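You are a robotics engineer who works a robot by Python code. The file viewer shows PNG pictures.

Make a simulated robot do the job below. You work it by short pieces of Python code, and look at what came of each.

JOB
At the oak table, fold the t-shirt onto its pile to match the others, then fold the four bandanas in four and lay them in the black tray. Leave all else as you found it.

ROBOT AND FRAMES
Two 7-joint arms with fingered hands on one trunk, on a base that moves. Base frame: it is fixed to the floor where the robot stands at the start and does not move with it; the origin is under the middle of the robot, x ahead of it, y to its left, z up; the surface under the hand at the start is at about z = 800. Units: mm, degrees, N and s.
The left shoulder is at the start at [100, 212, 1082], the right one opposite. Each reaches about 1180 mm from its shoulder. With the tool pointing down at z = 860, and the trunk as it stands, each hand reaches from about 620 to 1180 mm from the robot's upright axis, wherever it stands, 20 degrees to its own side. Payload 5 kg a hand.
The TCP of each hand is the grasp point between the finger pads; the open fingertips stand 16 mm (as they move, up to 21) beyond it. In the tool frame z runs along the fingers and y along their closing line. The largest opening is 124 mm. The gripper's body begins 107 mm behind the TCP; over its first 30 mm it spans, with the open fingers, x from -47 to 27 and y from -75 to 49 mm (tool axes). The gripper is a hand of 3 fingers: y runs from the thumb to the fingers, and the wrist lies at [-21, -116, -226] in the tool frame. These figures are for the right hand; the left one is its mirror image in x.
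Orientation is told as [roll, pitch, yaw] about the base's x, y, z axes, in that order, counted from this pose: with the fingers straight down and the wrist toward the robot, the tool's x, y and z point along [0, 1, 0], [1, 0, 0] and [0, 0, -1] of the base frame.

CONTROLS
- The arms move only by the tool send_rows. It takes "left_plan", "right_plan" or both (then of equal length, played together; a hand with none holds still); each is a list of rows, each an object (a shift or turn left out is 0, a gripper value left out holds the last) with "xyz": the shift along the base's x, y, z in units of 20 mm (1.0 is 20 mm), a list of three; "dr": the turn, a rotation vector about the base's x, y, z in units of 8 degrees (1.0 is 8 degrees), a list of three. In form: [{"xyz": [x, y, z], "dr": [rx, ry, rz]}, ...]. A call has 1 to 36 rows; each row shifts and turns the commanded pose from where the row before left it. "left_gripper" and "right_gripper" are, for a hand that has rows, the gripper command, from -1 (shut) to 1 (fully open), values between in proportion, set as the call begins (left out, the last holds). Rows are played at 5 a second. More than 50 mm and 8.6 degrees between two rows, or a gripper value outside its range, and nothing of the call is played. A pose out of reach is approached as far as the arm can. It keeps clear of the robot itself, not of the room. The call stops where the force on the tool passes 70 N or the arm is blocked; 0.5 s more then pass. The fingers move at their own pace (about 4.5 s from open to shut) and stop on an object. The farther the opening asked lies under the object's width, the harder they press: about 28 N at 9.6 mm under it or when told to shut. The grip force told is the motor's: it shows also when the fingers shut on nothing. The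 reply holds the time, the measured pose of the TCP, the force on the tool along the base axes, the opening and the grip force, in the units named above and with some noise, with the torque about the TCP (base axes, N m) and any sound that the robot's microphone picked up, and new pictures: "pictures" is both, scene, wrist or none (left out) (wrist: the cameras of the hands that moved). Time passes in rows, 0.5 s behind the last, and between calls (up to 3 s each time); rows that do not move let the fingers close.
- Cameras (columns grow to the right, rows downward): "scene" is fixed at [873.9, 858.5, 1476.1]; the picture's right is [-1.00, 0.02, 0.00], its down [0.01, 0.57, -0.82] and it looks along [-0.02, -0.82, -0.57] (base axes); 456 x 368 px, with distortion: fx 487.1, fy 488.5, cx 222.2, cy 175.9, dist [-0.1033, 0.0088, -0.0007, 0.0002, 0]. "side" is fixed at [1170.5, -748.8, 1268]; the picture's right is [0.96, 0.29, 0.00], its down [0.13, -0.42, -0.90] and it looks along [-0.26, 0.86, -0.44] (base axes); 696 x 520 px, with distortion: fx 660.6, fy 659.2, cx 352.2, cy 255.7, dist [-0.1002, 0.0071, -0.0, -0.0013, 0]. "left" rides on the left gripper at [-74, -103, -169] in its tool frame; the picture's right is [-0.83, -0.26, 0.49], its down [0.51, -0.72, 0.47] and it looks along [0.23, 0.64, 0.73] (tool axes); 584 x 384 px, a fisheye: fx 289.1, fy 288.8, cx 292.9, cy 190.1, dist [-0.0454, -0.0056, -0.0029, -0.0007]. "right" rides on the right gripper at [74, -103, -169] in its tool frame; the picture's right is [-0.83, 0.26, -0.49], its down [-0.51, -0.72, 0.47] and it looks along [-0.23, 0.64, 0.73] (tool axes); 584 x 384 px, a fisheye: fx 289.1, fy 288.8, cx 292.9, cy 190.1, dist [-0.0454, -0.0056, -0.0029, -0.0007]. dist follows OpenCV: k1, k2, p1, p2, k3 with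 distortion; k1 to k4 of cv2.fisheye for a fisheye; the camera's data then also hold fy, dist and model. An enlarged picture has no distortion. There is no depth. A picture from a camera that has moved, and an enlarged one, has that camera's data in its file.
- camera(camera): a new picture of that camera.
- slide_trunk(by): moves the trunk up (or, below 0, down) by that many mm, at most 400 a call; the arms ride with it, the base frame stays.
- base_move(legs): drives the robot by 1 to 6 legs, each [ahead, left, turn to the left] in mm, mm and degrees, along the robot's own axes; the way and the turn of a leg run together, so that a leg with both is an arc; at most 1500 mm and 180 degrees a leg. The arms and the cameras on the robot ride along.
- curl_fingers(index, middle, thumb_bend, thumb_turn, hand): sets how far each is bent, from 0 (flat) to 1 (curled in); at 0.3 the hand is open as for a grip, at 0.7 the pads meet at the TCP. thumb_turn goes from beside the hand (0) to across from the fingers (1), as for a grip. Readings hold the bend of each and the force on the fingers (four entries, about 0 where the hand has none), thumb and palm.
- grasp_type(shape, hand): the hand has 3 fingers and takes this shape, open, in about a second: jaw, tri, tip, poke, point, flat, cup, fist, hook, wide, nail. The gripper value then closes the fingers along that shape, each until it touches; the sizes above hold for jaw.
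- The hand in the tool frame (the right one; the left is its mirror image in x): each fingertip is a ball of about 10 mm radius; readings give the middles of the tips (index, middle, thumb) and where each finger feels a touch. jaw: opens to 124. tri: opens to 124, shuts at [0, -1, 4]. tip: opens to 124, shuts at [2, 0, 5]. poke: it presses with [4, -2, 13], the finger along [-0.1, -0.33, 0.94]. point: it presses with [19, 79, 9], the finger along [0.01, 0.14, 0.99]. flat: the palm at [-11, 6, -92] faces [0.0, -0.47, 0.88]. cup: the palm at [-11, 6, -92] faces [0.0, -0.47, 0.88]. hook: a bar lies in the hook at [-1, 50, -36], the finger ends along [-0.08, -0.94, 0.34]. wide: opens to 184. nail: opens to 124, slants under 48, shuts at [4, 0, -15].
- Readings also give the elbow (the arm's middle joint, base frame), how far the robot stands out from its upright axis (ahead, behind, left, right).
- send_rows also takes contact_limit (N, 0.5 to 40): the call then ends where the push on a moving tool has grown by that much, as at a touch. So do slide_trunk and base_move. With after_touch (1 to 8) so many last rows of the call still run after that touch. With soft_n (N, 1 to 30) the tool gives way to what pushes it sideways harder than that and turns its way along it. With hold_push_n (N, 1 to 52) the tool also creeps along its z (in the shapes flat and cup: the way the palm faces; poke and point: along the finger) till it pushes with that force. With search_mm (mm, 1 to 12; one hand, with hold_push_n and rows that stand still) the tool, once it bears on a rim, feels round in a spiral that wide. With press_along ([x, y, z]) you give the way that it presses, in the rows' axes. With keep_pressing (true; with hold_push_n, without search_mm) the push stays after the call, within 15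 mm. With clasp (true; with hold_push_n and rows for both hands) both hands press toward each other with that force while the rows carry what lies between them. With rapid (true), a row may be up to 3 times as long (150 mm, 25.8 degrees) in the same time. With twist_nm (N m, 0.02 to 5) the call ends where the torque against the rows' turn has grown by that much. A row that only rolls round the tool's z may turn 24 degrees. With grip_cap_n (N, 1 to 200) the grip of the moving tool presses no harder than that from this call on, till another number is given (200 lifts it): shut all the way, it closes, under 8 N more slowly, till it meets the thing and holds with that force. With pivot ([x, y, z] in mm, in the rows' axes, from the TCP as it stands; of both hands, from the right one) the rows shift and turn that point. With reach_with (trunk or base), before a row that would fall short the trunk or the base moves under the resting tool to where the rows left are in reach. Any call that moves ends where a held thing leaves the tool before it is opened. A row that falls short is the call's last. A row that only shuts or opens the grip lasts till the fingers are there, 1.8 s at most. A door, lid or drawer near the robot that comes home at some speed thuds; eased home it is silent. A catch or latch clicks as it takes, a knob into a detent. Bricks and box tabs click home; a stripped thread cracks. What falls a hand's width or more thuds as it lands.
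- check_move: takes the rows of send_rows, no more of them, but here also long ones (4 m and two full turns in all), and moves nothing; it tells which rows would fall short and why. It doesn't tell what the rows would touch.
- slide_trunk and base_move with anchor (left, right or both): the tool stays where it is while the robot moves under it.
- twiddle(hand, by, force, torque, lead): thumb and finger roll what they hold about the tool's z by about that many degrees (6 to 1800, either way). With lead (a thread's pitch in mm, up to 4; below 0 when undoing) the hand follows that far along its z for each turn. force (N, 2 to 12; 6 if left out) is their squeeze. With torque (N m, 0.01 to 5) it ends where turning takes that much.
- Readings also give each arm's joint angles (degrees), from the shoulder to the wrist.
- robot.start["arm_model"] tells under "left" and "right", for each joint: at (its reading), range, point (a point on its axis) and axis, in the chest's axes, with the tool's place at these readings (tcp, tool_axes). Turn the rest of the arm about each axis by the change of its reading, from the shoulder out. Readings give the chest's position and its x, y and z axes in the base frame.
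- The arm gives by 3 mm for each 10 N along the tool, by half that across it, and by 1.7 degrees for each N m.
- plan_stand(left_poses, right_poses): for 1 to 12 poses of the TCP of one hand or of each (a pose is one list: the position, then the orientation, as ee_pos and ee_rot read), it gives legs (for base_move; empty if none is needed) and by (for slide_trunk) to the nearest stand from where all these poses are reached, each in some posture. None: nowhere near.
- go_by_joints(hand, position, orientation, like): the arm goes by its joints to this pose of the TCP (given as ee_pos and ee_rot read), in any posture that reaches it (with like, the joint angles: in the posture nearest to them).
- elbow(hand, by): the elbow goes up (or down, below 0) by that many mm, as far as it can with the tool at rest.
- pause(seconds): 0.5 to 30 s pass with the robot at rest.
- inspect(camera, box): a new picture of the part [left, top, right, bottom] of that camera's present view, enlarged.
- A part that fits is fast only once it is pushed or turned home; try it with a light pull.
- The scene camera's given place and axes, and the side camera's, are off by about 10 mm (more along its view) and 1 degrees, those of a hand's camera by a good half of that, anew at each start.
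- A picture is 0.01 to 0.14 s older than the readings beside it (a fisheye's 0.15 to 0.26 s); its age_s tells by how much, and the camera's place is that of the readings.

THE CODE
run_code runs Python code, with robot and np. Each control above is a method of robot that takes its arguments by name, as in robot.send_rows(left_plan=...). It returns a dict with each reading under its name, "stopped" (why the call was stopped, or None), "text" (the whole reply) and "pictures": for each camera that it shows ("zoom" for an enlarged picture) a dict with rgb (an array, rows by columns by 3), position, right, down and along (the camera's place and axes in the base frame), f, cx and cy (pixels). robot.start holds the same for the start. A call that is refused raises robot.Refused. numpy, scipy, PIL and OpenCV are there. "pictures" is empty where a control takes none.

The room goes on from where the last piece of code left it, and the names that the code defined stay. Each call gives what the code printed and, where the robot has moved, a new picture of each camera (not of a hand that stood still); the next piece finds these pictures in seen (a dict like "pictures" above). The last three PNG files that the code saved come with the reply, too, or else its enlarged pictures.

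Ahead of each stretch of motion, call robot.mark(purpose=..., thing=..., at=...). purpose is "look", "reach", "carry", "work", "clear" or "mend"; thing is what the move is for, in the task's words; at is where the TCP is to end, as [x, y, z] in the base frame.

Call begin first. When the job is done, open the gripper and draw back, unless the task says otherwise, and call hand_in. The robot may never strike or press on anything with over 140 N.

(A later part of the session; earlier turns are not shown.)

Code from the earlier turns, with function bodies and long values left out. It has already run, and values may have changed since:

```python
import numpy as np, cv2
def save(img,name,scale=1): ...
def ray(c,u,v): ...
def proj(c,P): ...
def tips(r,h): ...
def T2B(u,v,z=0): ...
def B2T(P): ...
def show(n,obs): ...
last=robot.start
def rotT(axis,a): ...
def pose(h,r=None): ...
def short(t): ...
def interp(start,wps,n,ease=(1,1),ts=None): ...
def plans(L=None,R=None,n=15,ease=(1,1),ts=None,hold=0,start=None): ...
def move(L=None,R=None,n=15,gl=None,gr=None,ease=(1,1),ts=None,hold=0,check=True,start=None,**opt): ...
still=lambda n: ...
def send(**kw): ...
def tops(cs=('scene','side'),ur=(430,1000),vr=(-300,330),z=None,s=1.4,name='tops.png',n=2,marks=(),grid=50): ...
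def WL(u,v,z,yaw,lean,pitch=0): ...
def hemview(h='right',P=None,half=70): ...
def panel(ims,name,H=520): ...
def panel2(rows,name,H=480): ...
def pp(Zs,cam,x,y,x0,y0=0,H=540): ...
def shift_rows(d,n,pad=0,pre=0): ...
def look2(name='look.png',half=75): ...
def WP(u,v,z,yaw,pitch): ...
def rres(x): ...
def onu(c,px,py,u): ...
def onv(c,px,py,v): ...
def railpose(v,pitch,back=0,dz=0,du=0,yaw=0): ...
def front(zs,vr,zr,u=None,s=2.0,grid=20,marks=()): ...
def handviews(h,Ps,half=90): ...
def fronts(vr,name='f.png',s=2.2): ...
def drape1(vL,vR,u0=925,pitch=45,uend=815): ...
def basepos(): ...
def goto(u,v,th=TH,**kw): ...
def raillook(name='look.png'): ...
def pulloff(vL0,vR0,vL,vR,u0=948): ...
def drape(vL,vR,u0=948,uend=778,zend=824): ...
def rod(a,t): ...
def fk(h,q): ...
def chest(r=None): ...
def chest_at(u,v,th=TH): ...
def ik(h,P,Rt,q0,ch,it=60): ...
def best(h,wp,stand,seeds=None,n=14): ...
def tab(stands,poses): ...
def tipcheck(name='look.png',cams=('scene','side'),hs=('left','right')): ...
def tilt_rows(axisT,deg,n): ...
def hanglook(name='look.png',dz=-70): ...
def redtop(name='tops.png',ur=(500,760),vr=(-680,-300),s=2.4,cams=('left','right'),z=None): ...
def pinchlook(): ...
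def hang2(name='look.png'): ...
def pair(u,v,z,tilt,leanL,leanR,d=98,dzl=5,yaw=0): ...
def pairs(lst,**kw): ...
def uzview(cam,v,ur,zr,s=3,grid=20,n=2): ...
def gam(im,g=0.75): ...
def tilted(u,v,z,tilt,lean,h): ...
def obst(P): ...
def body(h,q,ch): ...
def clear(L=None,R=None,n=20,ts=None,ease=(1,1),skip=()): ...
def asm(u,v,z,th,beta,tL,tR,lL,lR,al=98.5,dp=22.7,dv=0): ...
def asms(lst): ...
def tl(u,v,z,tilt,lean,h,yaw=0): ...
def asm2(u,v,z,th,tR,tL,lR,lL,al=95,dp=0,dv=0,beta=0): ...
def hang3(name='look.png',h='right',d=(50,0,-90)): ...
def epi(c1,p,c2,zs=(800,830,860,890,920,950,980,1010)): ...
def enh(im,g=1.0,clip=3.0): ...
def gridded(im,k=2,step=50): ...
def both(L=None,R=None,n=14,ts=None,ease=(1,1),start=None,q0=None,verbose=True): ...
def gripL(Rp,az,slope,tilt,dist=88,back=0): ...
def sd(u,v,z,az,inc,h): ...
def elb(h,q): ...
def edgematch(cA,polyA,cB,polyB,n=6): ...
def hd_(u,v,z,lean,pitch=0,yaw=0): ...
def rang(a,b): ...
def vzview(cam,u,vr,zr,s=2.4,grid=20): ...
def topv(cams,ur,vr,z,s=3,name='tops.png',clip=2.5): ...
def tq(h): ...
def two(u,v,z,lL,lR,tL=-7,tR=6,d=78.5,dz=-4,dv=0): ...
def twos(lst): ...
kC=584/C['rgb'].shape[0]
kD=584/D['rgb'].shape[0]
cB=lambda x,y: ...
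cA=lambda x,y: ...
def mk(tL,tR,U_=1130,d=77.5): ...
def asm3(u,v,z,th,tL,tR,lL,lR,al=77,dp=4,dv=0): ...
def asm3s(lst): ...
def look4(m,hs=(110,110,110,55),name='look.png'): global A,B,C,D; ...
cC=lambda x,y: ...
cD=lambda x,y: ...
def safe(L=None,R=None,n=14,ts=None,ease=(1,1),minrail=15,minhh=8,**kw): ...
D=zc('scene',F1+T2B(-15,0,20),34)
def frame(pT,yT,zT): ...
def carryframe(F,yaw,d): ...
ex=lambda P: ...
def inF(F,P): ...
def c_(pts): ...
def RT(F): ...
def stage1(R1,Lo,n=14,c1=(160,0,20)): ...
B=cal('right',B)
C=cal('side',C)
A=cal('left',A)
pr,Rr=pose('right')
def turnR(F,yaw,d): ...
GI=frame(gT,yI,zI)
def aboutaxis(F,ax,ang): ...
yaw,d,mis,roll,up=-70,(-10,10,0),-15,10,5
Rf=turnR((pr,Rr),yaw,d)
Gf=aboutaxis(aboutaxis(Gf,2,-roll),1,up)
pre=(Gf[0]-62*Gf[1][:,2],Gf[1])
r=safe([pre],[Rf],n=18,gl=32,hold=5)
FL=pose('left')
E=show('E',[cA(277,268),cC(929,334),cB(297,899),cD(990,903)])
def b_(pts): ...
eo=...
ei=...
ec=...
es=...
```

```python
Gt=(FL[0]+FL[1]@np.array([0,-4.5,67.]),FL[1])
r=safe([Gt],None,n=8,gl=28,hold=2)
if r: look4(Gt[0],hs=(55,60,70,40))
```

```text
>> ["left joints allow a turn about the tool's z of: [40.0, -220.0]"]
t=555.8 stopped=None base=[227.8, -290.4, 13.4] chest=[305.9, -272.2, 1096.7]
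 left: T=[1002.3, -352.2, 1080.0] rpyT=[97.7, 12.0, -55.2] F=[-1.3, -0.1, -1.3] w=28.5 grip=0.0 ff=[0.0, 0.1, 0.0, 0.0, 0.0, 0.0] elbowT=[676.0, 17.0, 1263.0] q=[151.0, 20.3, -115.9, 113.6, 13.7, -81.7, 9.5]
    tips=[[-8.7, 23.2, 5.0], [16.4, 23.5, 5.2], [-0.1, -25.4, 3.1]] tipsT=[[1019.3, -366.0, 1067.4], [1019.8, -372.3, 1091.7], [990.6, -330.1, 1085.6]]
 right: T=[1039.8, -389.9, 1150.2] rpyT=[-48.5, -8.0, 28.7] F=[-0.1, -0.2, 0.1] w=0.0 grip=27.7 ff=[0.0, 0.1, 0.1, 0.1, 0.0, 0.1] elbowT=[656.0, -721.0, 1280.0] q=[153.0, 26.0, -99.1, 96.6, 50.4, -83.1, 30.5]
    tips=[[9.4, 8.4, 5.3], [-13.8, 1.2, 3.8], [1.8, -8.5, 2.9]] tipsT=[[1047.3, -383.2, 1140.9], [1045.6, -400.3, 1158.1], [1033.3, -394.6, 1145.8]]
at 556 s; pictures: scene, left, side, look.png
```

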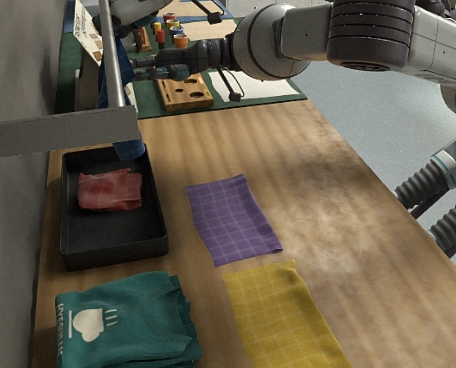

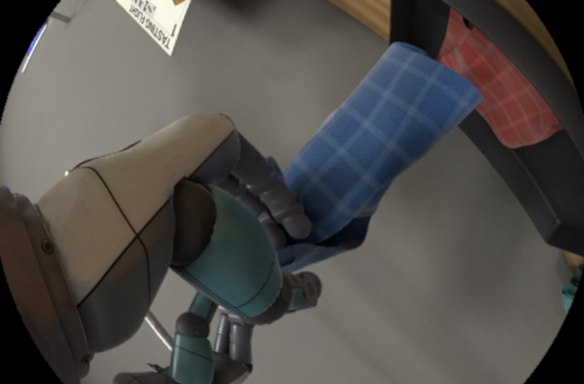

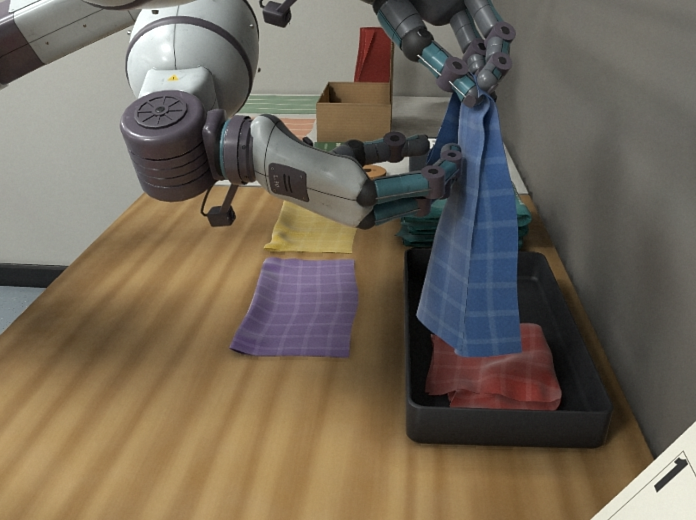

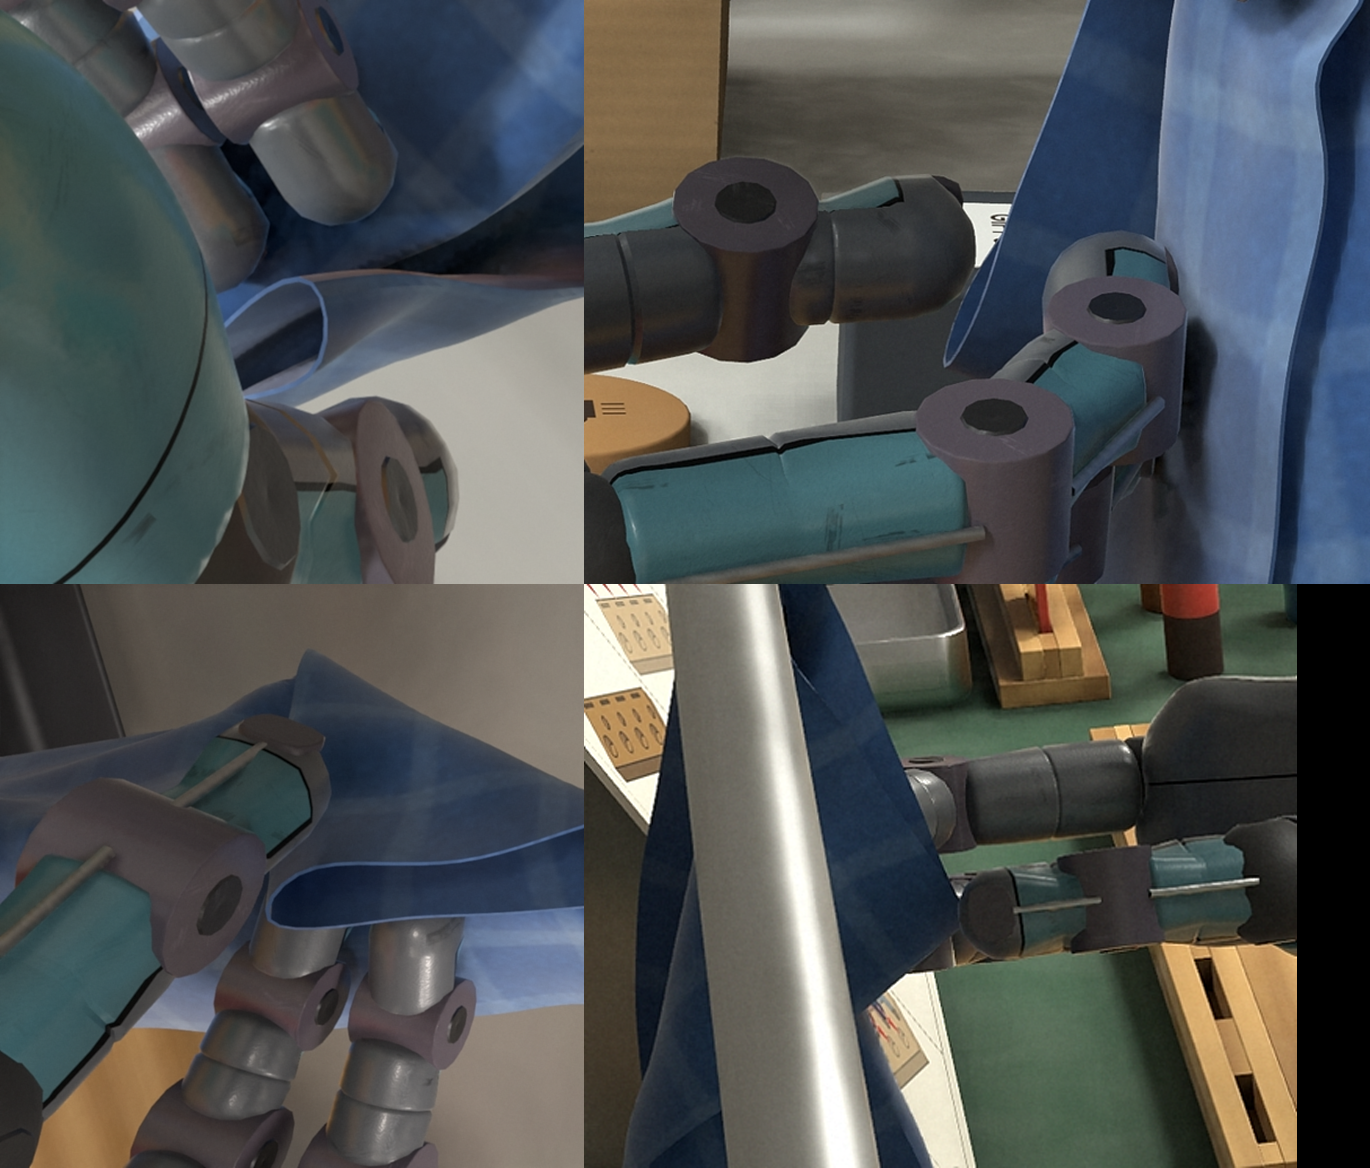

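```python
FL=pose('left')
for pr_ in ([cA(312,282),cB(271,915),cC(949,364),cD(957,915)],[cA(312,282),cB(271,915)],[cC(949,364),cB(271,915)],[cA(312,282),cC(949,364)]):
    P=show(' E',pr_); print('   ',inF(FL,P))
ec=edgematch(B,b_([(345,925),(420,917),(500,911)]),C,c_([(952,363),(975,330),(995,270),(1020,205),(1050,120),(1080,30)]))
for P in ec: print('   ',inF(FL,P))
# where the left finger tips really are, seen from the right camera and side camera
for t in tips(last,'left'): print(np.round(proj(B,[t])[0])+[0,584],np.round(proj(C,[t])[0]*kC)+[584,0],np.round(proj(A,[t])[0]))
```

```text
E [ 997.2 -354.9 1071.3] [5.9 5.4 1.8 3.7]
    [-7.8  1.1 -6.8]
 E [ 988.6 -353.3 1073.8] [3.1 3.1]
    [ -5.8  -5.4 -12.7]
 E [ 996.8 -359.5 1069.9] [1.8 1.8]
    [-8.1  4.9 -9.9]
 E [ 997.3 -351.7 1072.2] [3.4 3.4]
    [-7.8 -1.6 -4.9]
(345, 341) [348. 288.] [1001.6 -365.1 1079.3] [0. 0.]
(420, 333) [375. 209.] [1005.5 -365.3 1093.2] [0. 0.]
(500, 327) [406. 124.] [1009.8 -366.  1108.1] [0. 0.]
    [ 2.4 10.1 -7.6]
    [16.   9.5 -2.6]
    [30.7  9.4  2.4]
[343. 890.] [1089.  405.] [319. 140.]
[453. 916.] [1106.  262.] [185. 214.]
[299. 771.] [902. 219.] [352. 461.]
at 556 s; pictures: none, as the robot has not moved
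```

```python
Gt=(FL[0]+FL[1]@np.array([0,2,6.]),FL[1])
r=move([Gt],None,n=3,gl=0,hold=7)
if r: look4(Gt[0],hs=(55,60,70,40))
```

```text
>> ["left joints allow a turn about the tool's z of: [40.0, -220.0]"]
t=561.8 stopped=None base=[227.8, -290.5, 13.4] chest=[305.9, -272.1, 1096.7]
 left: T=[1008.9, -350.7, 1080.4] rpyT=[97.7, 12.1, -55.2] F=[-0.8, -0.9, -0.5] w=0.0 grip=27.7 ff=[0.0, 0.0, 0.1, 0.0, 0.1, 0.1] elbowT=[676.0, 18.0, 1261.0] q=[150.8, 20.4, -115.8, 112.8, 13.5, -80.9, 9.2]
    tips=[[-10.1, 2.9, 4.8], [16.7, -0.2, 4.0], [0.9, -12.6, 5.2]] tipsT=[[1014.4, -347.9, 1070.6], [1012.2, -352.5, 1097.1], [1006.2, -338.0, 1084.6]]
 right: T=[1039.7, -389.8, 1150.0] rpyT=[-48.5, -8.0, 28.7] F=[-0.6, 0.0, -0.9] w=0.0 grip=28.1 ff=[0.1, 0.1, 0.0, 0.1, 0.0, 0.0] elbowT=[657.0, -721.0, 1280.0] q=[153.0, 26.0, -99.2, 96.6, 50.4, -83.1, 30.5]
    tips=[[9.4, 8.4, 5.3], [-13.8, 1.2, 3.8], [1.8, -8.5, 2.9]] tipsT=[[1047.2, -383.1, 1140.7], [1045.6, -400.2, 1157.9], [1033.2, -394.4, 1145.6]]
at 562 s; pictures: scene, left, side, look.png
```

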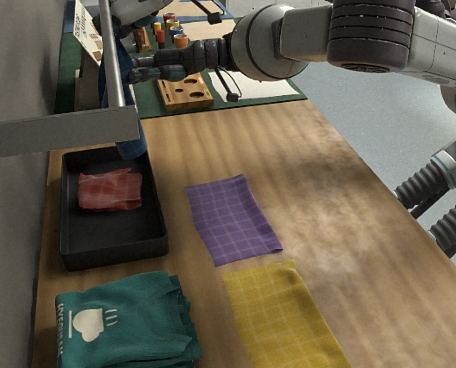

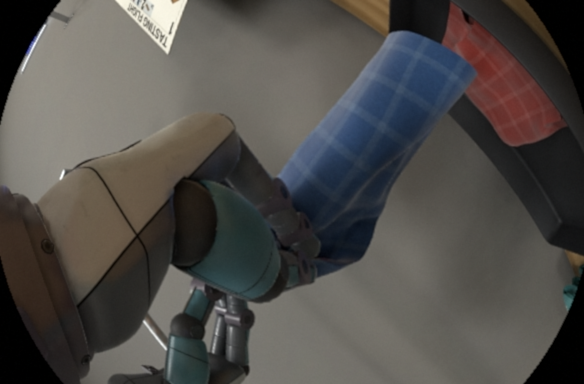

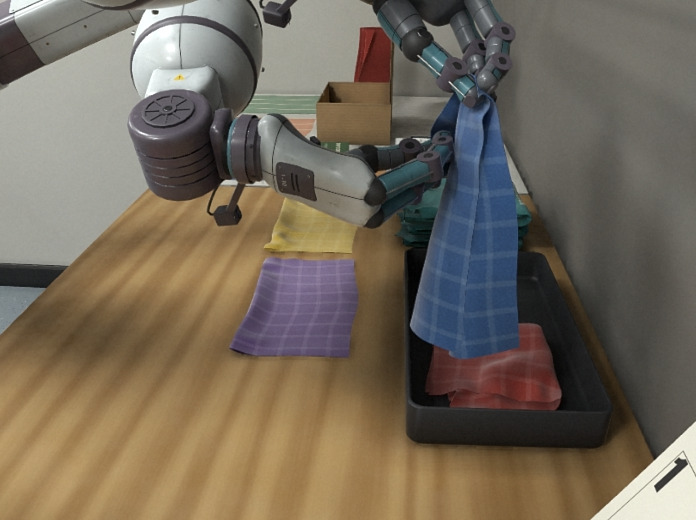

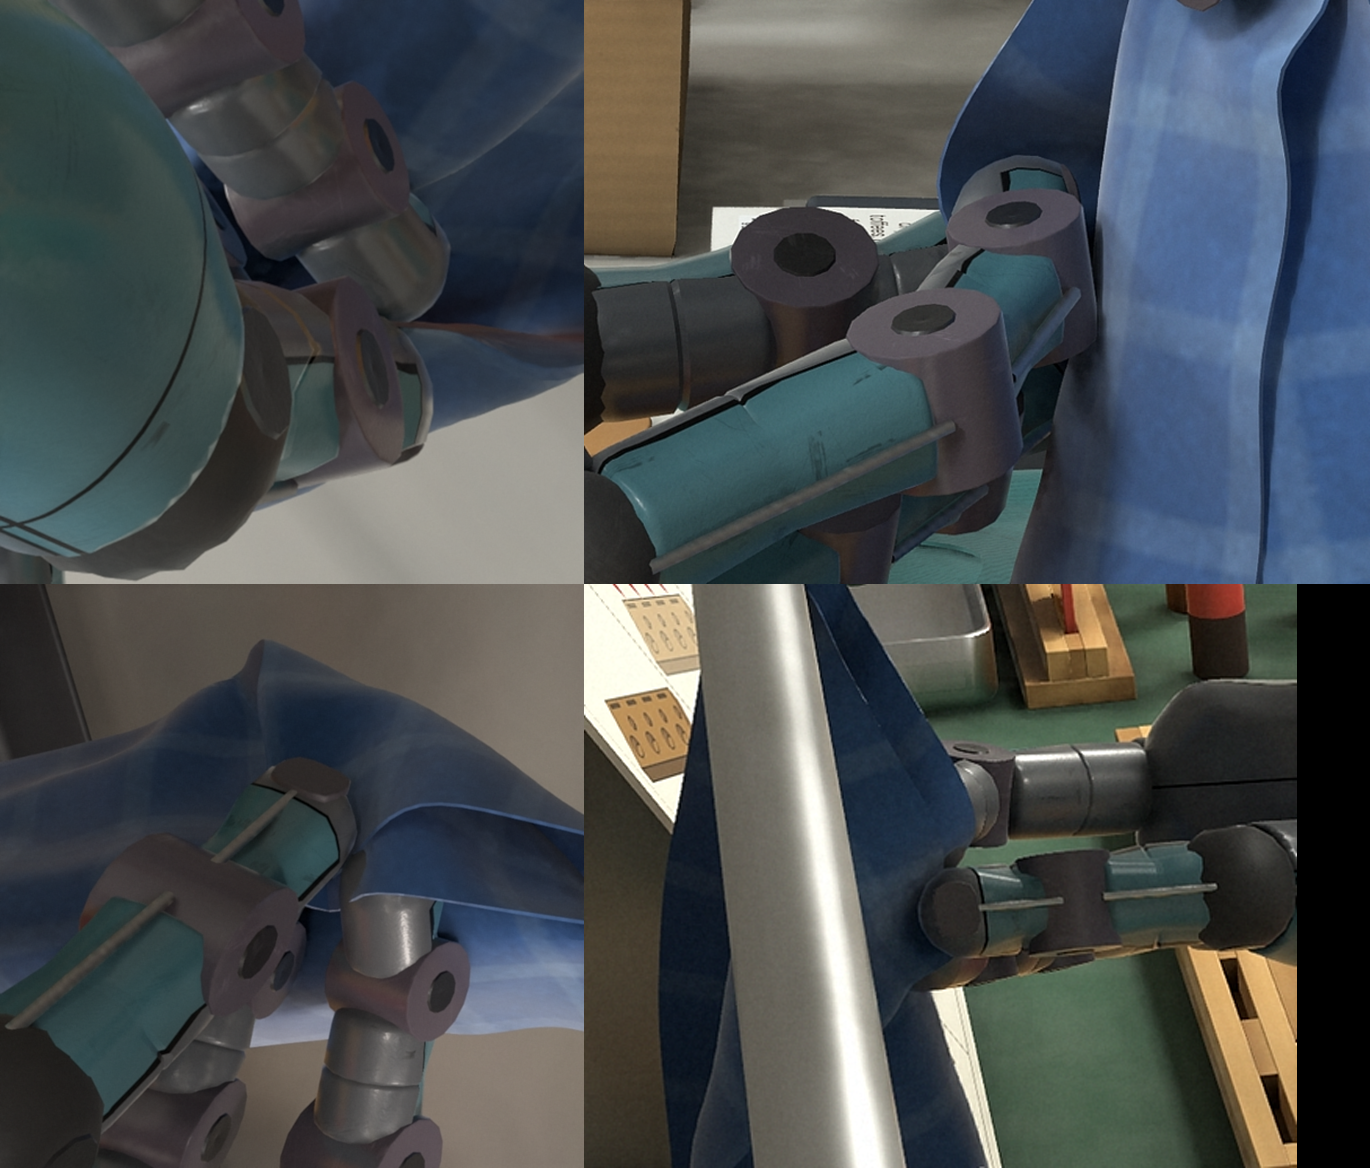

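```python
def WW(uR,vR,zR,tR,lR,yR,du,dv,dz,tL,lL,yL): return tl(uR+du,vR+dv,zR+dz+5,tL,lL,'left',yL),tl(uR,vR,zR,tR,lR,'right',yR)
def tr(lst): o=[WW(*a) for a in lst]; return [x[0] for x in o],[x[1] for x in o]
print(rang(pose('right'),tl(1040,-390,1150,48,-12,'right',-70)),rang(pose('left'),tl(1009,-351,1080,98,0,'left',35)),RT(pose('left')))
for lst in ([(1062,-372,1138,46,-24,-38,-58,32,-66,82,0,22),(1095,-345,1115,40,-34,-12,-88,20,-36,58,0,8),(1134,-310,1100,29,-37,0,-108,12,0,35,-5,0)],
            [(1062,-372,1138,46,-24,-38,-58,32,-66,82,0,22),(1095,-345,1115,40,-34,-12,-88,20,-36,58,5,8),(1134,-310,1100,29,-37,0,-108,18,0,35,8,0)]):
    Lw,Rw=tr(lst)
    qs,en=both(Lw,Rw,n=24,ts=[0.33,0.66,1]); print({h:(np.round(q).tolist(),elb(h,q)) for h,q in qs.items()})
    print(short(robot.check_move(**plans(Lw,Rw,24,ts=[0.33,0.66,1]))['text']))
```

```text
0.28812962388203295 12.104827355381843 [[0.01, -0.25, 0.97], [0.56, -0.8, -0.21], [0.83, 0.54, 0.13]]
hand-hand (2, 'neck', 'cam', 6) margin {'left': 6, 'right': 17} err {'left': np.float64(0.0), 'right': np.float64(0.0)} {'r:rail': (21, 'wrist', 16)}
{'left': ([159.0, 34.0, -111.0, 91.0, 113.0, -43.0, -48.0], ([605.0, 121.0, 1301.0], [909.0, -202.0, 1309.0])), 'right': ([125.0, 24.0, -68.0, 54.0, 139.0, -62.0, -92.0], ([707.0, -707.0, 1089.0], [1099.0, -538.0, 1207.0]))}
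every row is in reach
hand-hand (2, 'neck', 'cam', 6) margin {'left': 2, 'right': 17} err {'left': np.float64(0.0), 'right': np.float64(0.0)} {'l:rail': (59, 'wrist', 23), 'r:rail': (21, 'wrist', 16)}
{'left': ([154.0, 39.0, -106.0, 90.0, 128.0, -39.0, -65.0], ([602.0, 157.0, 1259.0], [925.0, -146.0, 1287.0])), 'right': ([125.0, 24.0, -68.0, 54.0, 139.0, -62.0, -92.0], ([707.0, -707.0, 1089.0], [1099.0, -538.0, 1207.0]))}
every row is in reach
at 566 s; pictures: scene, side
```

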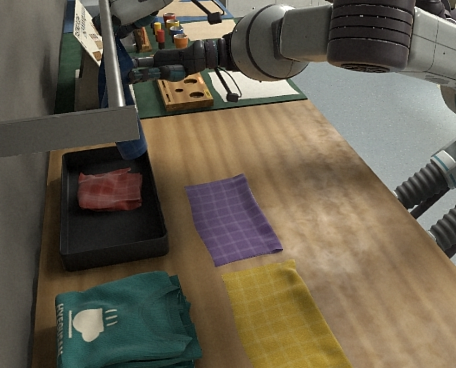

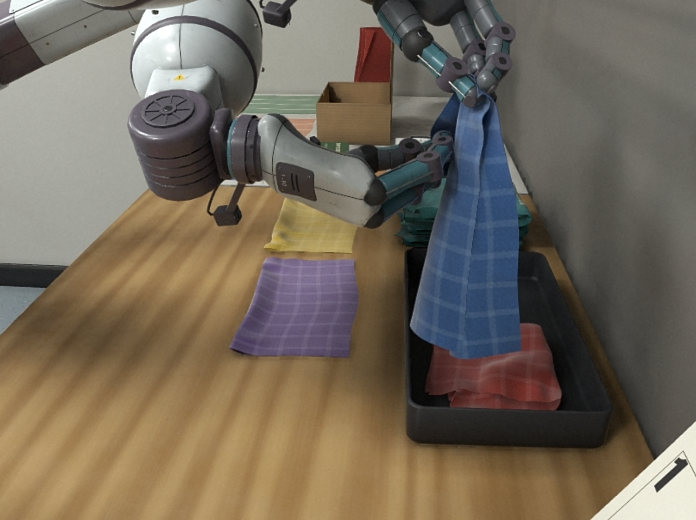

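```python
for lst,ts in (([(1055,-375,1145,47,-13,-35,-50,30,-74,96,0,15),(1068,-358,1135,46,-24,-8,-70,22,-62,84,0,4),(1098,-338,1112,39,-36,0,-92,18,-32,58,0,0),(1134,-315,1100,29,-38,0,-107,14,0,35,-3,0)],[0.25,0.48,0.73,1]),):
    Lw,Rw=tr(lst)
    qs,en=both(Lw,Rw,n=28,ts=ts); print({h:(np.round(q).tolist(),elb(h,q)) for h,q in qs.items()})
    print(short(robot.check_move(**plans(Lw,Rw,28,ts=ts))['text']))
    pl_=interp(pose('left'),Lw,28,ts=ts); pr_=interp(pose('right'),Rw,28,ts=ts); print([round(np.linalg.norm(a[0]-b[0])) for a,b in zip(pl_,pr_)])
```

```text
hand-hand (31, 'fore', 'cam', 2) margin {'left': 0, 'right': 17} err {'left': np.float64(0.0), 'right': np.float64(0.1)} {'r:rail': (16, 'wrist', 16)}
{'left': ([162.0, 33.0, -116.0, 90.0, 121.0, -39.0, -53.0], ([598.0, 115.0, 1319.0], [912.0, -197.0, 1307.0])), 'right': ([125.0, 24.0, -67.0, 53.0, 140.0, -62.0, -93.0], ([706.0, -708.0, 1086.0], [1101.0, -545.0, 1204.0]))}
every row is in reach
[86, 86, 87, 88, 88, 89, 90, 90, 91, 91, 92, 92, 93, 93, 93, 94, 95, 96, 98, 100, 102, 103, 104, 105, 106, 107, 108, 108]
at 569 s; pictures: scene, side
```

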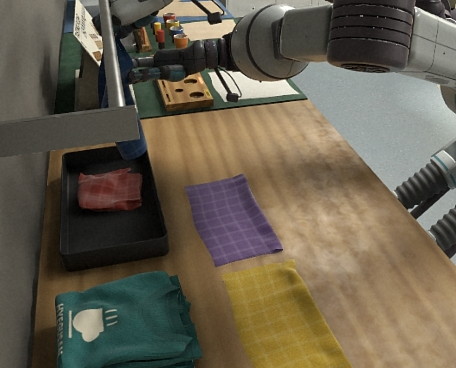

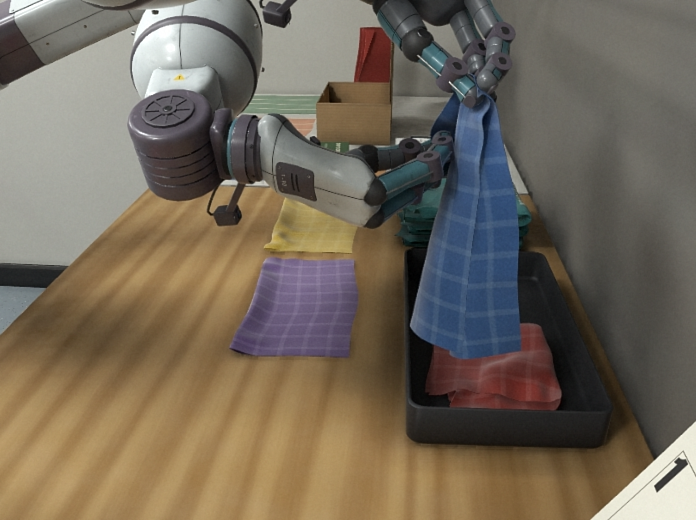

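```python
lst=[(1038,-378,1160,47,-14,-35,-50,30,-73,96,0,15),(1038,-365,1170,46,-23,-8,-72,22,-58,82,0,4),(1052,-350,1142,39,-36,0,-95,18,-26,56,0,0),(1085,-338,1120,31,-43,0,-106,16,-3,38,-3,0),(1134,-325,1112,30,-43,0,-107,16,0,36,-3,0)]
ts=[0.22,0.43,0.66,0.85,1]
Lw,Rw=tr(lst)
qs,en=both(Lw,Rw,n=32,ts=ts); print({h:(np.round(q).tolist(),elb(h,q)) for h,q in qs.items()})
print(short(robot.check_move(**plans(Lw,Rw,32,ts=ts))['text']))
```

```text
hand-hand (30, 'fore', 'cam', 2) margin {'left': 0, 'right': 17} err {'left': np.float64(0.1), 'right': np.float64(0.0)} {'l:rail': (59, 'neck', 31), 'r:rail': (11, 'wrist', 19)}
{'left': ([161.0, 33.0, -112.0, 90.0, 116.0, -41.0, -50.0], ([603.0, 116.0, 1310.0], [908.0, -205.0, 1317.0])), 'right': ([123.0, 24.0, -64.0, 51.0, 144.0, -66.0, -97.0], ([707.0, -705.0, 1078.0], [1109.0, -564.0, 1197.0]))}
every row is in reach
at 572 s; pictures: scene, side
```

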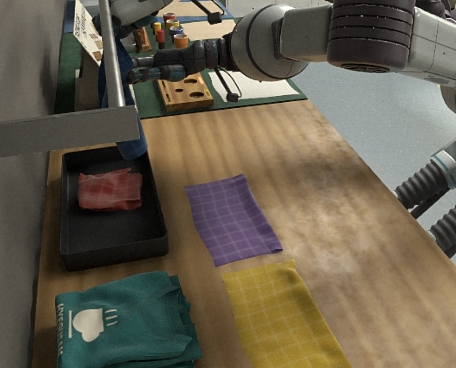

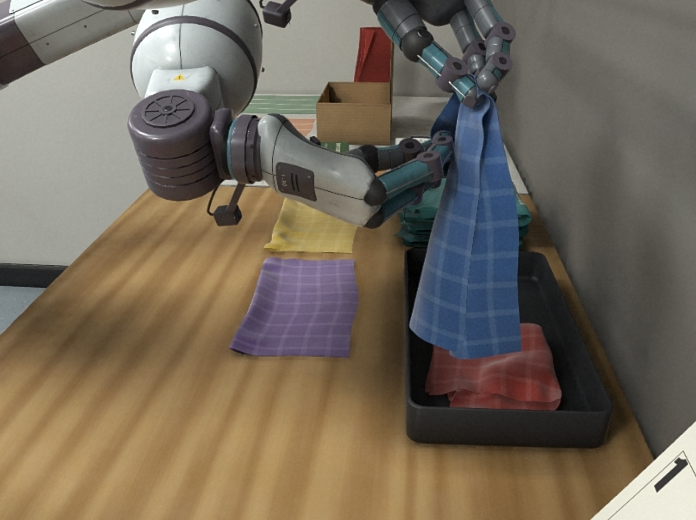

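```python
lst=[(1036,-378,1160,47,-14,-35,-50,30,-73,96,0,15),(1030,-365,1168,46,-24,-8,-72,22,-58,82,0,4),(1034,-350,1140,39,-38,0,-95,18,-26,56,0,0),(1060,-338,1120,31,-42,0,-106,16,-2,38,-2,0)]
ts=[0.26,0.5,0.77,1]
Lw,Rw=tr(lst)
qs,en=both(Lw,Rw,n=28,ts=ts); print({h:(np.round(q).tolist(),elb(h,q)) for h,q in qs.items()})
robot.mark(purpose='work',thing='blue bandana: spread the held end level',at=Rw[-1][0].tolist())
r=safe(Lw,Rw,n=28,ts=ts,minrail=20,hold=3)
if r: look4((pose('left')[0]+pose('right')[0])/2+T2B(0,0,-120),hs=(170,190,170,90))
```

```text
hand-hand (30, 'fore', 'cam', 2) margin {'left': 0, 'right': 17} err {'left': np.float64(0.0), 'right': np.float64(0.0)} {'r:rail': (25, 'wrist', 21)}
{'left': ([166.0, 37.0, -114.0, 103.0, 109.0, -37.0, -39.0], ([568.0, 143.0, 1332.0], [830.0, -214.0, 1317.0])), 'right': ([122.0, 34.0, -65.0, 72.0, 143.0, -57.0, -90.0], ([669.0, -786.0, 1066.0], [1032.0, -575.0, 1208.0]))}
>> ["left joints allow a turn about the tool's z of: [160.0, -180.0]", "right joints allow a turn about the tool's z of: [80.0, -110.0]"]
t=578.8 stopped=None base=[227.7, -290.5, 13.4] chest=[305.6, -272.3, 1097.2]
 left: T=[954.8, -322.6, 1122.7] rpyT=[37.7, 1.4, -89.3] F=[4.9, -1.2, 0.1] w=0.0 grip=28.2 ff=[0.0, 0.0, 0.0, 0.0, 0.1, 0.1] elbowT=[607.0, 161.0, 1242.0] q=[150.2, 40.1, -93.0, 102.7, 97.1, -50.0, -35.3]
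    tips=[[-10.1, 2.9, 4.8], [18.6, 1.6, 5.5], [2.1, -11.1, 4.5]] tipsT=[[949.8, -325.3, 1112.7], [972.9, -324.1, 1129.7], [959.1, -311.4, 1120.7]]
 right: T=[1058.8, -337.2, 1121.8] rpyT=[-39.5, -34.8, 115.1] F=[-6.3, 0.7, 0.3] w=0.0 grip=27.9 ff=[0.0, 0.0, 0.1, 0.1, 0.1, 0.1] elbowT=[670.0, -785.0, 1062.0] q=[120.7, 34.2, -63.7, 72.3, 141.0, -56.7, -89.7]
    tips=[[9.4, 8.4, 5.3], [-13.8, 1.2, 3.8], [3.5, -8.3, 4.7]] tipsT=[[1050.0, -327.4, 1118.3], [1071.7, -333.8, 1127.3], [1060.6, -340.2, 1112.3]]
at 579 s; pictures: scene, right, left, side, look.png
```

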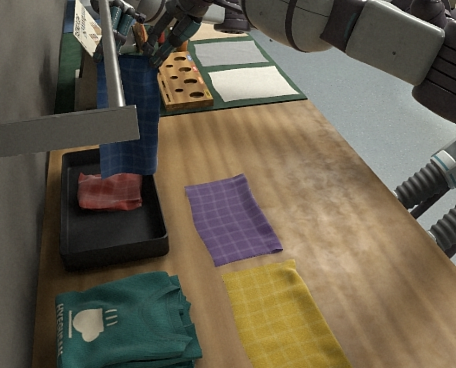

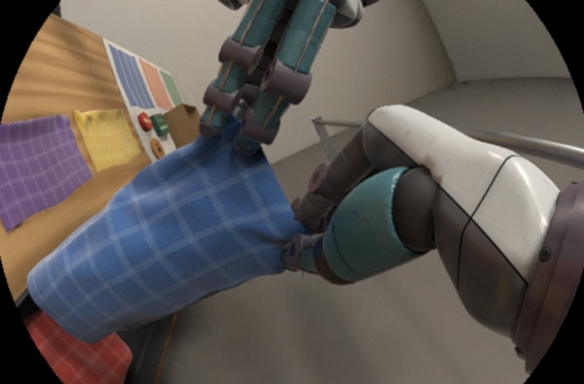

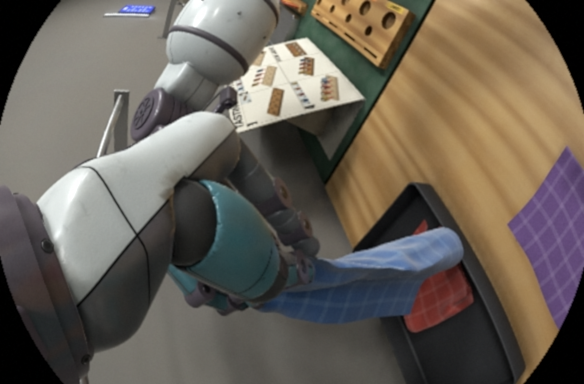

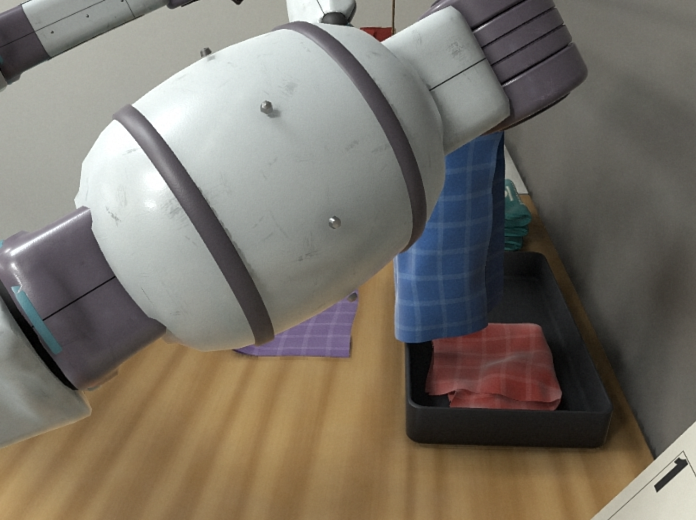

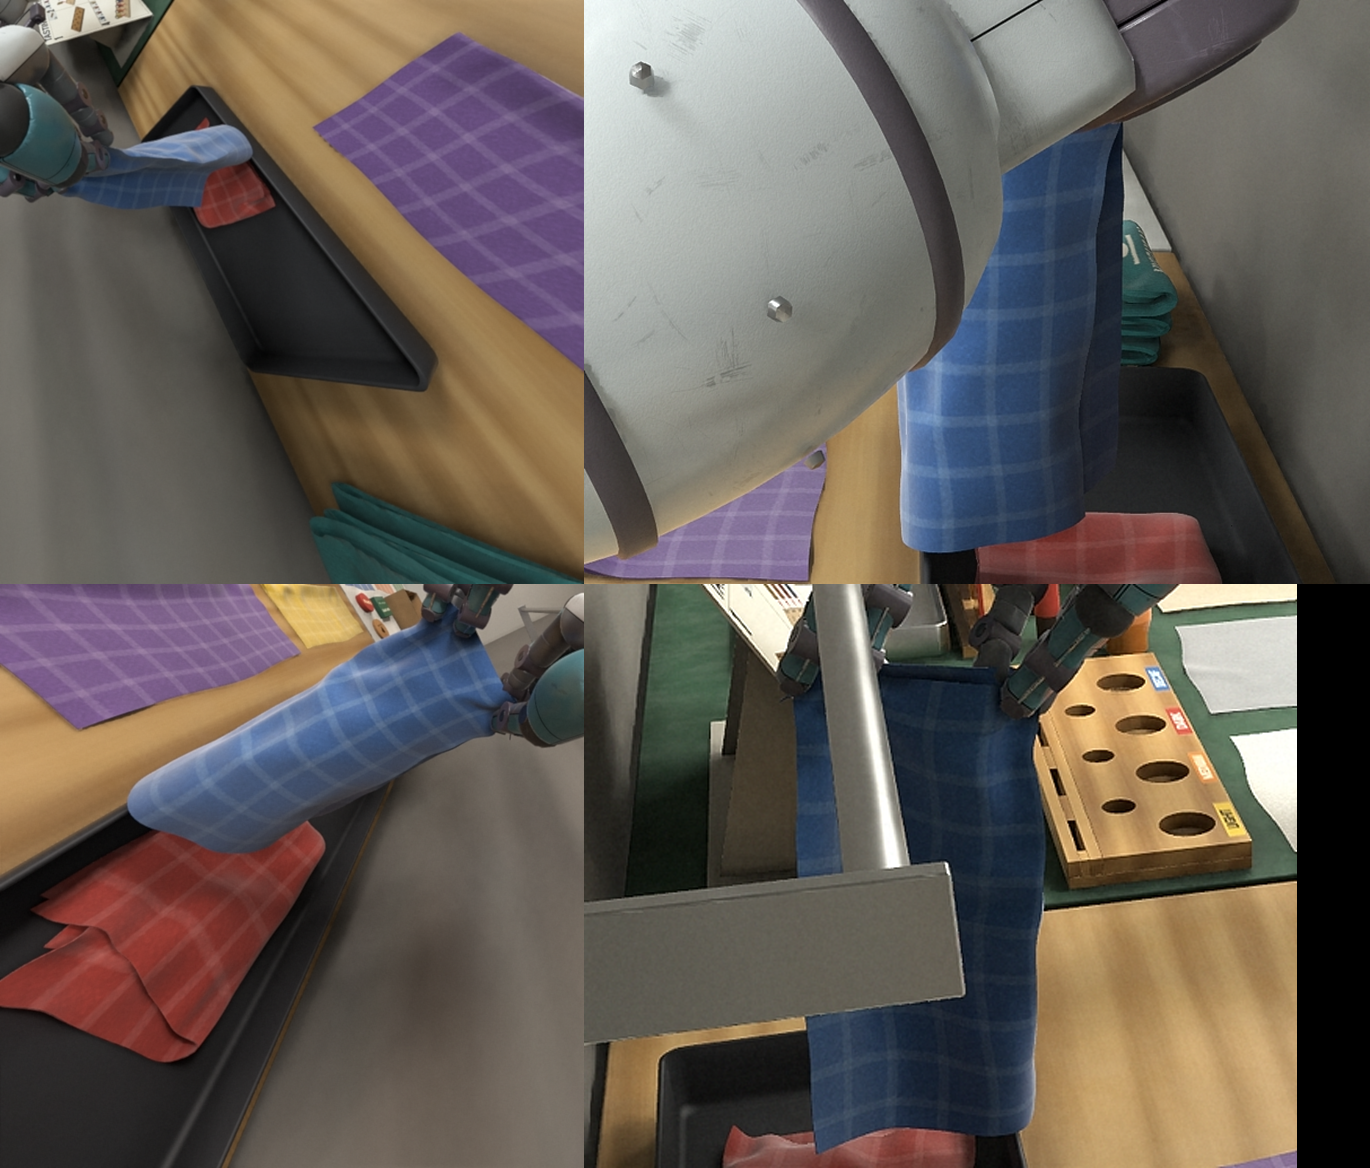

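```python
m=T2B(1020,-330,868)
look4(m,hs=(60,90,80,50))
save(gridded(enh(C['rgb'],clip=2),1.6),'c.png'); save(gridded(enh(A['rgb'],clip=2),1.6),'a.png')
```

```text
at 583 s; pictures: look.png, c.png, a.png
```

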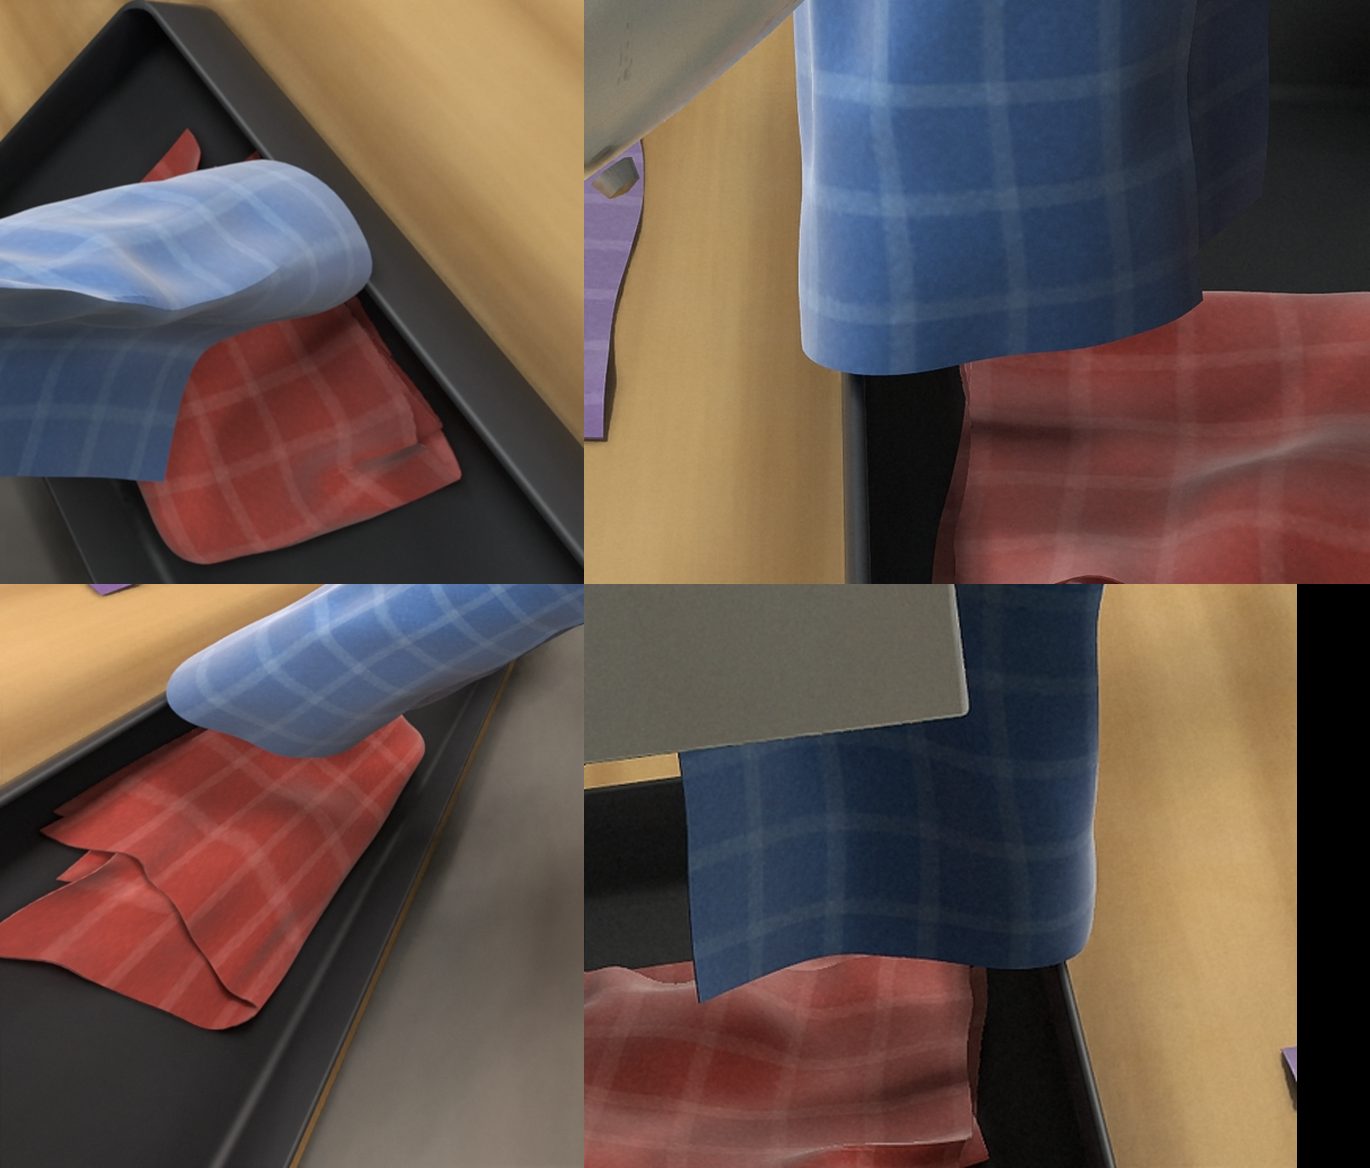

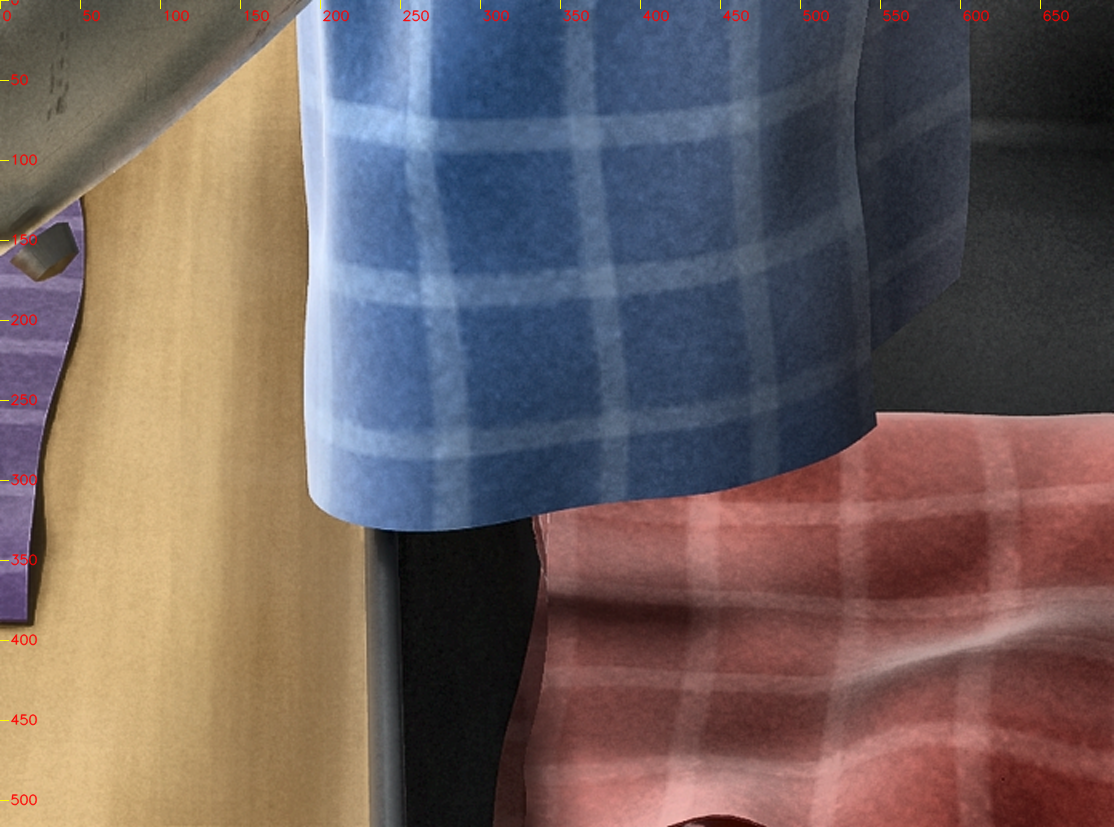

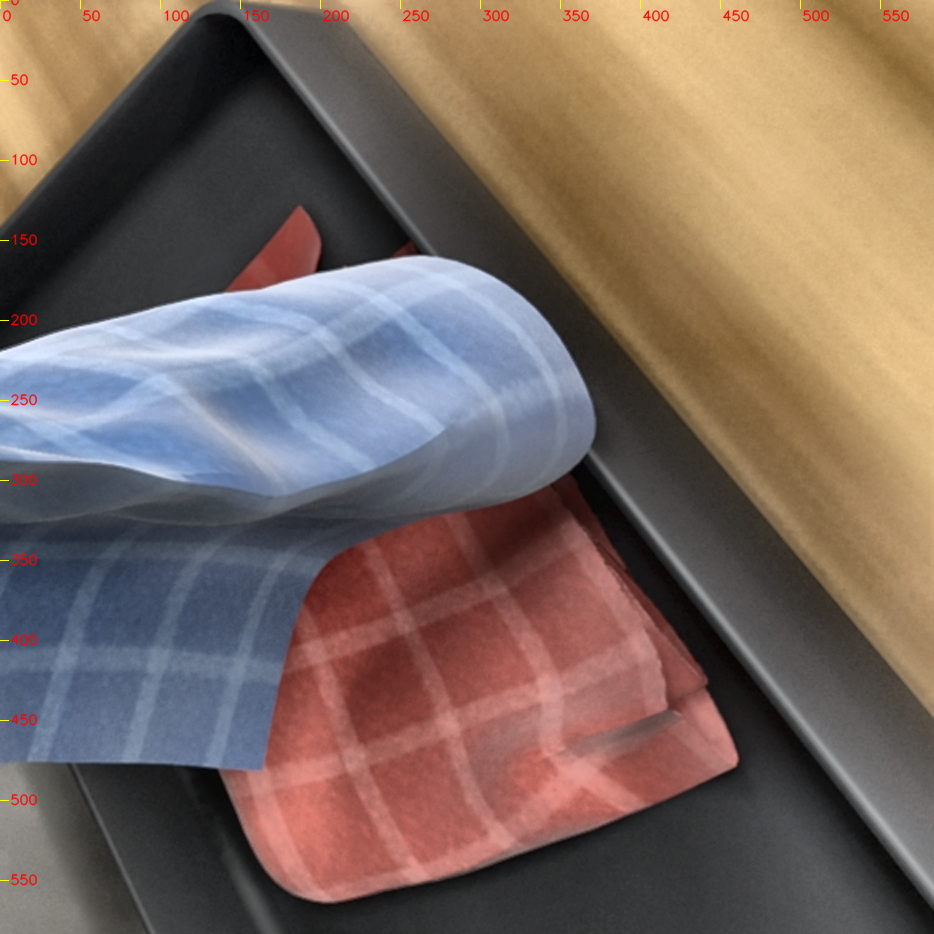

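```python
K3=show('K3 (+v layer)',[cA(165,481),cD(700,1001),(C,600,174)])
print('hem +v layer'); h1=edgematch(A,[(165,481),(178,420),(195,365),(230,335),(290,318),(345,300),(371,265)],D,[((x-584)/kD,(y-584)/kD) for x,y in [(700,1001),(760,978),(830,958),(900,957),(980,966),(1040,969),(1075,962),(1092,940)]])
print('hem -v layer'); h2=edgematch(C,[(195,310),(230,329),(280,331),(380,316),(470,301),(520,284),(547,266)],B,b_([(175,668),(167,690),(172,712),(200,728),(250,743),(300,756),(335,755),(360,742),(385,722)]))
for z in (860,865,870):
    o,d=ray(C,547,266); print(z,np.round(B2T(o+d*(z-o[2])/d[2])))
```

```text
K3 (+v layer) [1102.5 -275.9  872.3] [1.6 1.9 1.1]
hem +v layer
(165, 481) [ 74. 266.] [1101.4 -274.7  874. ] [1.3 1.3]
(178, 420) [ 97. 257.] [1090.  -294.2  863.1] [0. 0.]
(195, 365) [134. 246.] [1072.3 -309.9  856.7] [0. 0.]
(230, 335) [178. 239.] [1050.2 -312.8  855.2] [0.1 0.1]
(290, 318) [232. 242.] [1023.9 -307.   852.8] [0. 0.]
(345, 300) [275. 245.] [1002.4 -303.2  849.4] [0.1 0.1]
(371, 265) [302. 244.] [ 988.7 -309.9  843.4] [0. 0.]
hem -v layer
(195, 310) [171.  95.] [ 974.7 -361.   867.4] [0. 0.]
(230, 329) [170. 119.] [ 985.  -365.3  864.2] [0. 0.]
(280, 331) [192. 139.] [ 999.6 -366.4  864.9] [0. 0.]
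(380, 316) [255. 160.] [1029.1 -358.   866.2] [0.1 0.1]
(470, 301) [307. 172.] [1056.3 -346.3  865.4] [0.1 0.1]
(520, 284) [342. 168.] [1073.  -330.9  862.6] [0. 0.]
(547, 266) [370. 150.] [1084.9 -304.5  853.4] [0. 0.]
860 [1083. -315.  860.]
865 [1082. -324.  865.]
870 [1080. -332.  870.]
at 583 s; pictures: none, as the robot has not moved
```

```python
def W2(u,v,z,tR,lR,tL,lL,du=-102,dv=0,dz=4): return tilted(u+du,v+dv,z+dz+5,tL,lL,'left'),tilted(u,v,z,tR,lR,'right')
def tr2(lst): o=[W2(*a) for a in lst]; return [x[0] for x in o],[x[1] for x in o]
P1=[(1100,-290,1116,30,-44,37,-4,-102,14),(1136,-205,1104,29,-43,35,-6,-102,12),(1139,-178,1066,27,-33,33,-12,-102,8)]
P2=[(1140,-235,1042,25,-28,32,-18,-102,4),(1141,-320,1005,23,-25,30,-22),(1141,-395,975,22,-25,30,-24)]
P3=[(1141,-420,925,22,-15,30,-14),(1141,-385,900,22,0,30,2),(1141,-320,878,20,14,30,16),(1141,-258,846,18,24,30,27)]
en=None;qs=None
for P,n in ((P1,14),(P2,14),(P3,18)):
    Lw,Rw=tr2(P); qs,en=both(Lw,Rw,n=n,start=en,q0=qs); print({h:(np.round(q).tolist(),elb(h,q)) for h,q in qs.items()})
Lw,Rw=tr2(P1+P2+P3)
print(short(robot.check_move(**plans(Lw,Rw,36))['text']))
```

```text
hand-hand (31, 'fing', 'palm', 11) margin {'left': 20, 'right': 22} err {'left': np.float64(0.1), 'right': np.float64(0.0)} {'l:rail': (51, 'neck', 9), 'r:rail': (29, 'wrist', 0)}
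{'left': ([147.0, 44.0, -96.0, 90.0, 101.0, -58.0, -50.0], ([596.0, 187.0, 1215.0], [922.0, -104.0, 1292.0])), 'right': ([126.0, 13.0, -72.0, 50.0, 135.0, -54.0, -87.0], ([728.0, -619.0, 1095.0], [1101.0, -398.0, 1188.0]))}
hand-hand (27, 'palm', 'palm', 9) margin {'left': 22, 'right': 29} err {'left': np.float64(0.0), 'right': np.float64(0.0)} {'r:rail': (46, 'fore', 0), 'r:sign': (46, 'fore', 13)}
{'left': ([146.0, 18.0, -104.0, 83.0, 88.0, -60.0, -25.0], ([693.0, -8.0, 1238.0], [931.0, -381.0, 1214.0])), 'right': ([122.0, 29.0, -75.0, 55.0, 135.0, -63.0, -89.0], ([690.0, -745.0, 1066.0], [1103.0, -595.0, 1127.0]))}
hand-hand (27, 'palm', 'cam', 11) margin {'left': 24, 'right': 27} err {'left': np.float64(0.0), 'right': np.float64(0.0)} {'l:table': (46, 'thumb', 17), 'l:tray': (24, 'fing', 17), 'l:pile': (56, 'fore', 17), 'r:table': (32, 'fing', 17), 'r:tray': (22, 'fing', 17), 'r:sign': (42, 'fore', 2)}
{'left': ([108.0, 43.0, -72.0, 82.0, 131.0, -47.0, -94.0], ([607.0, 182.0, 977.0], [983.0, -52.0, 994.0])), 'right': ([133.0, 4.0, -106.0, 47.0, 104.0, -61.0, -50.0], ([732.0, -539.0, 1134.0], [1083.0, -272.0, 1093.0]))}
every row is in reach
at 586 s; pictures: scene, side
```

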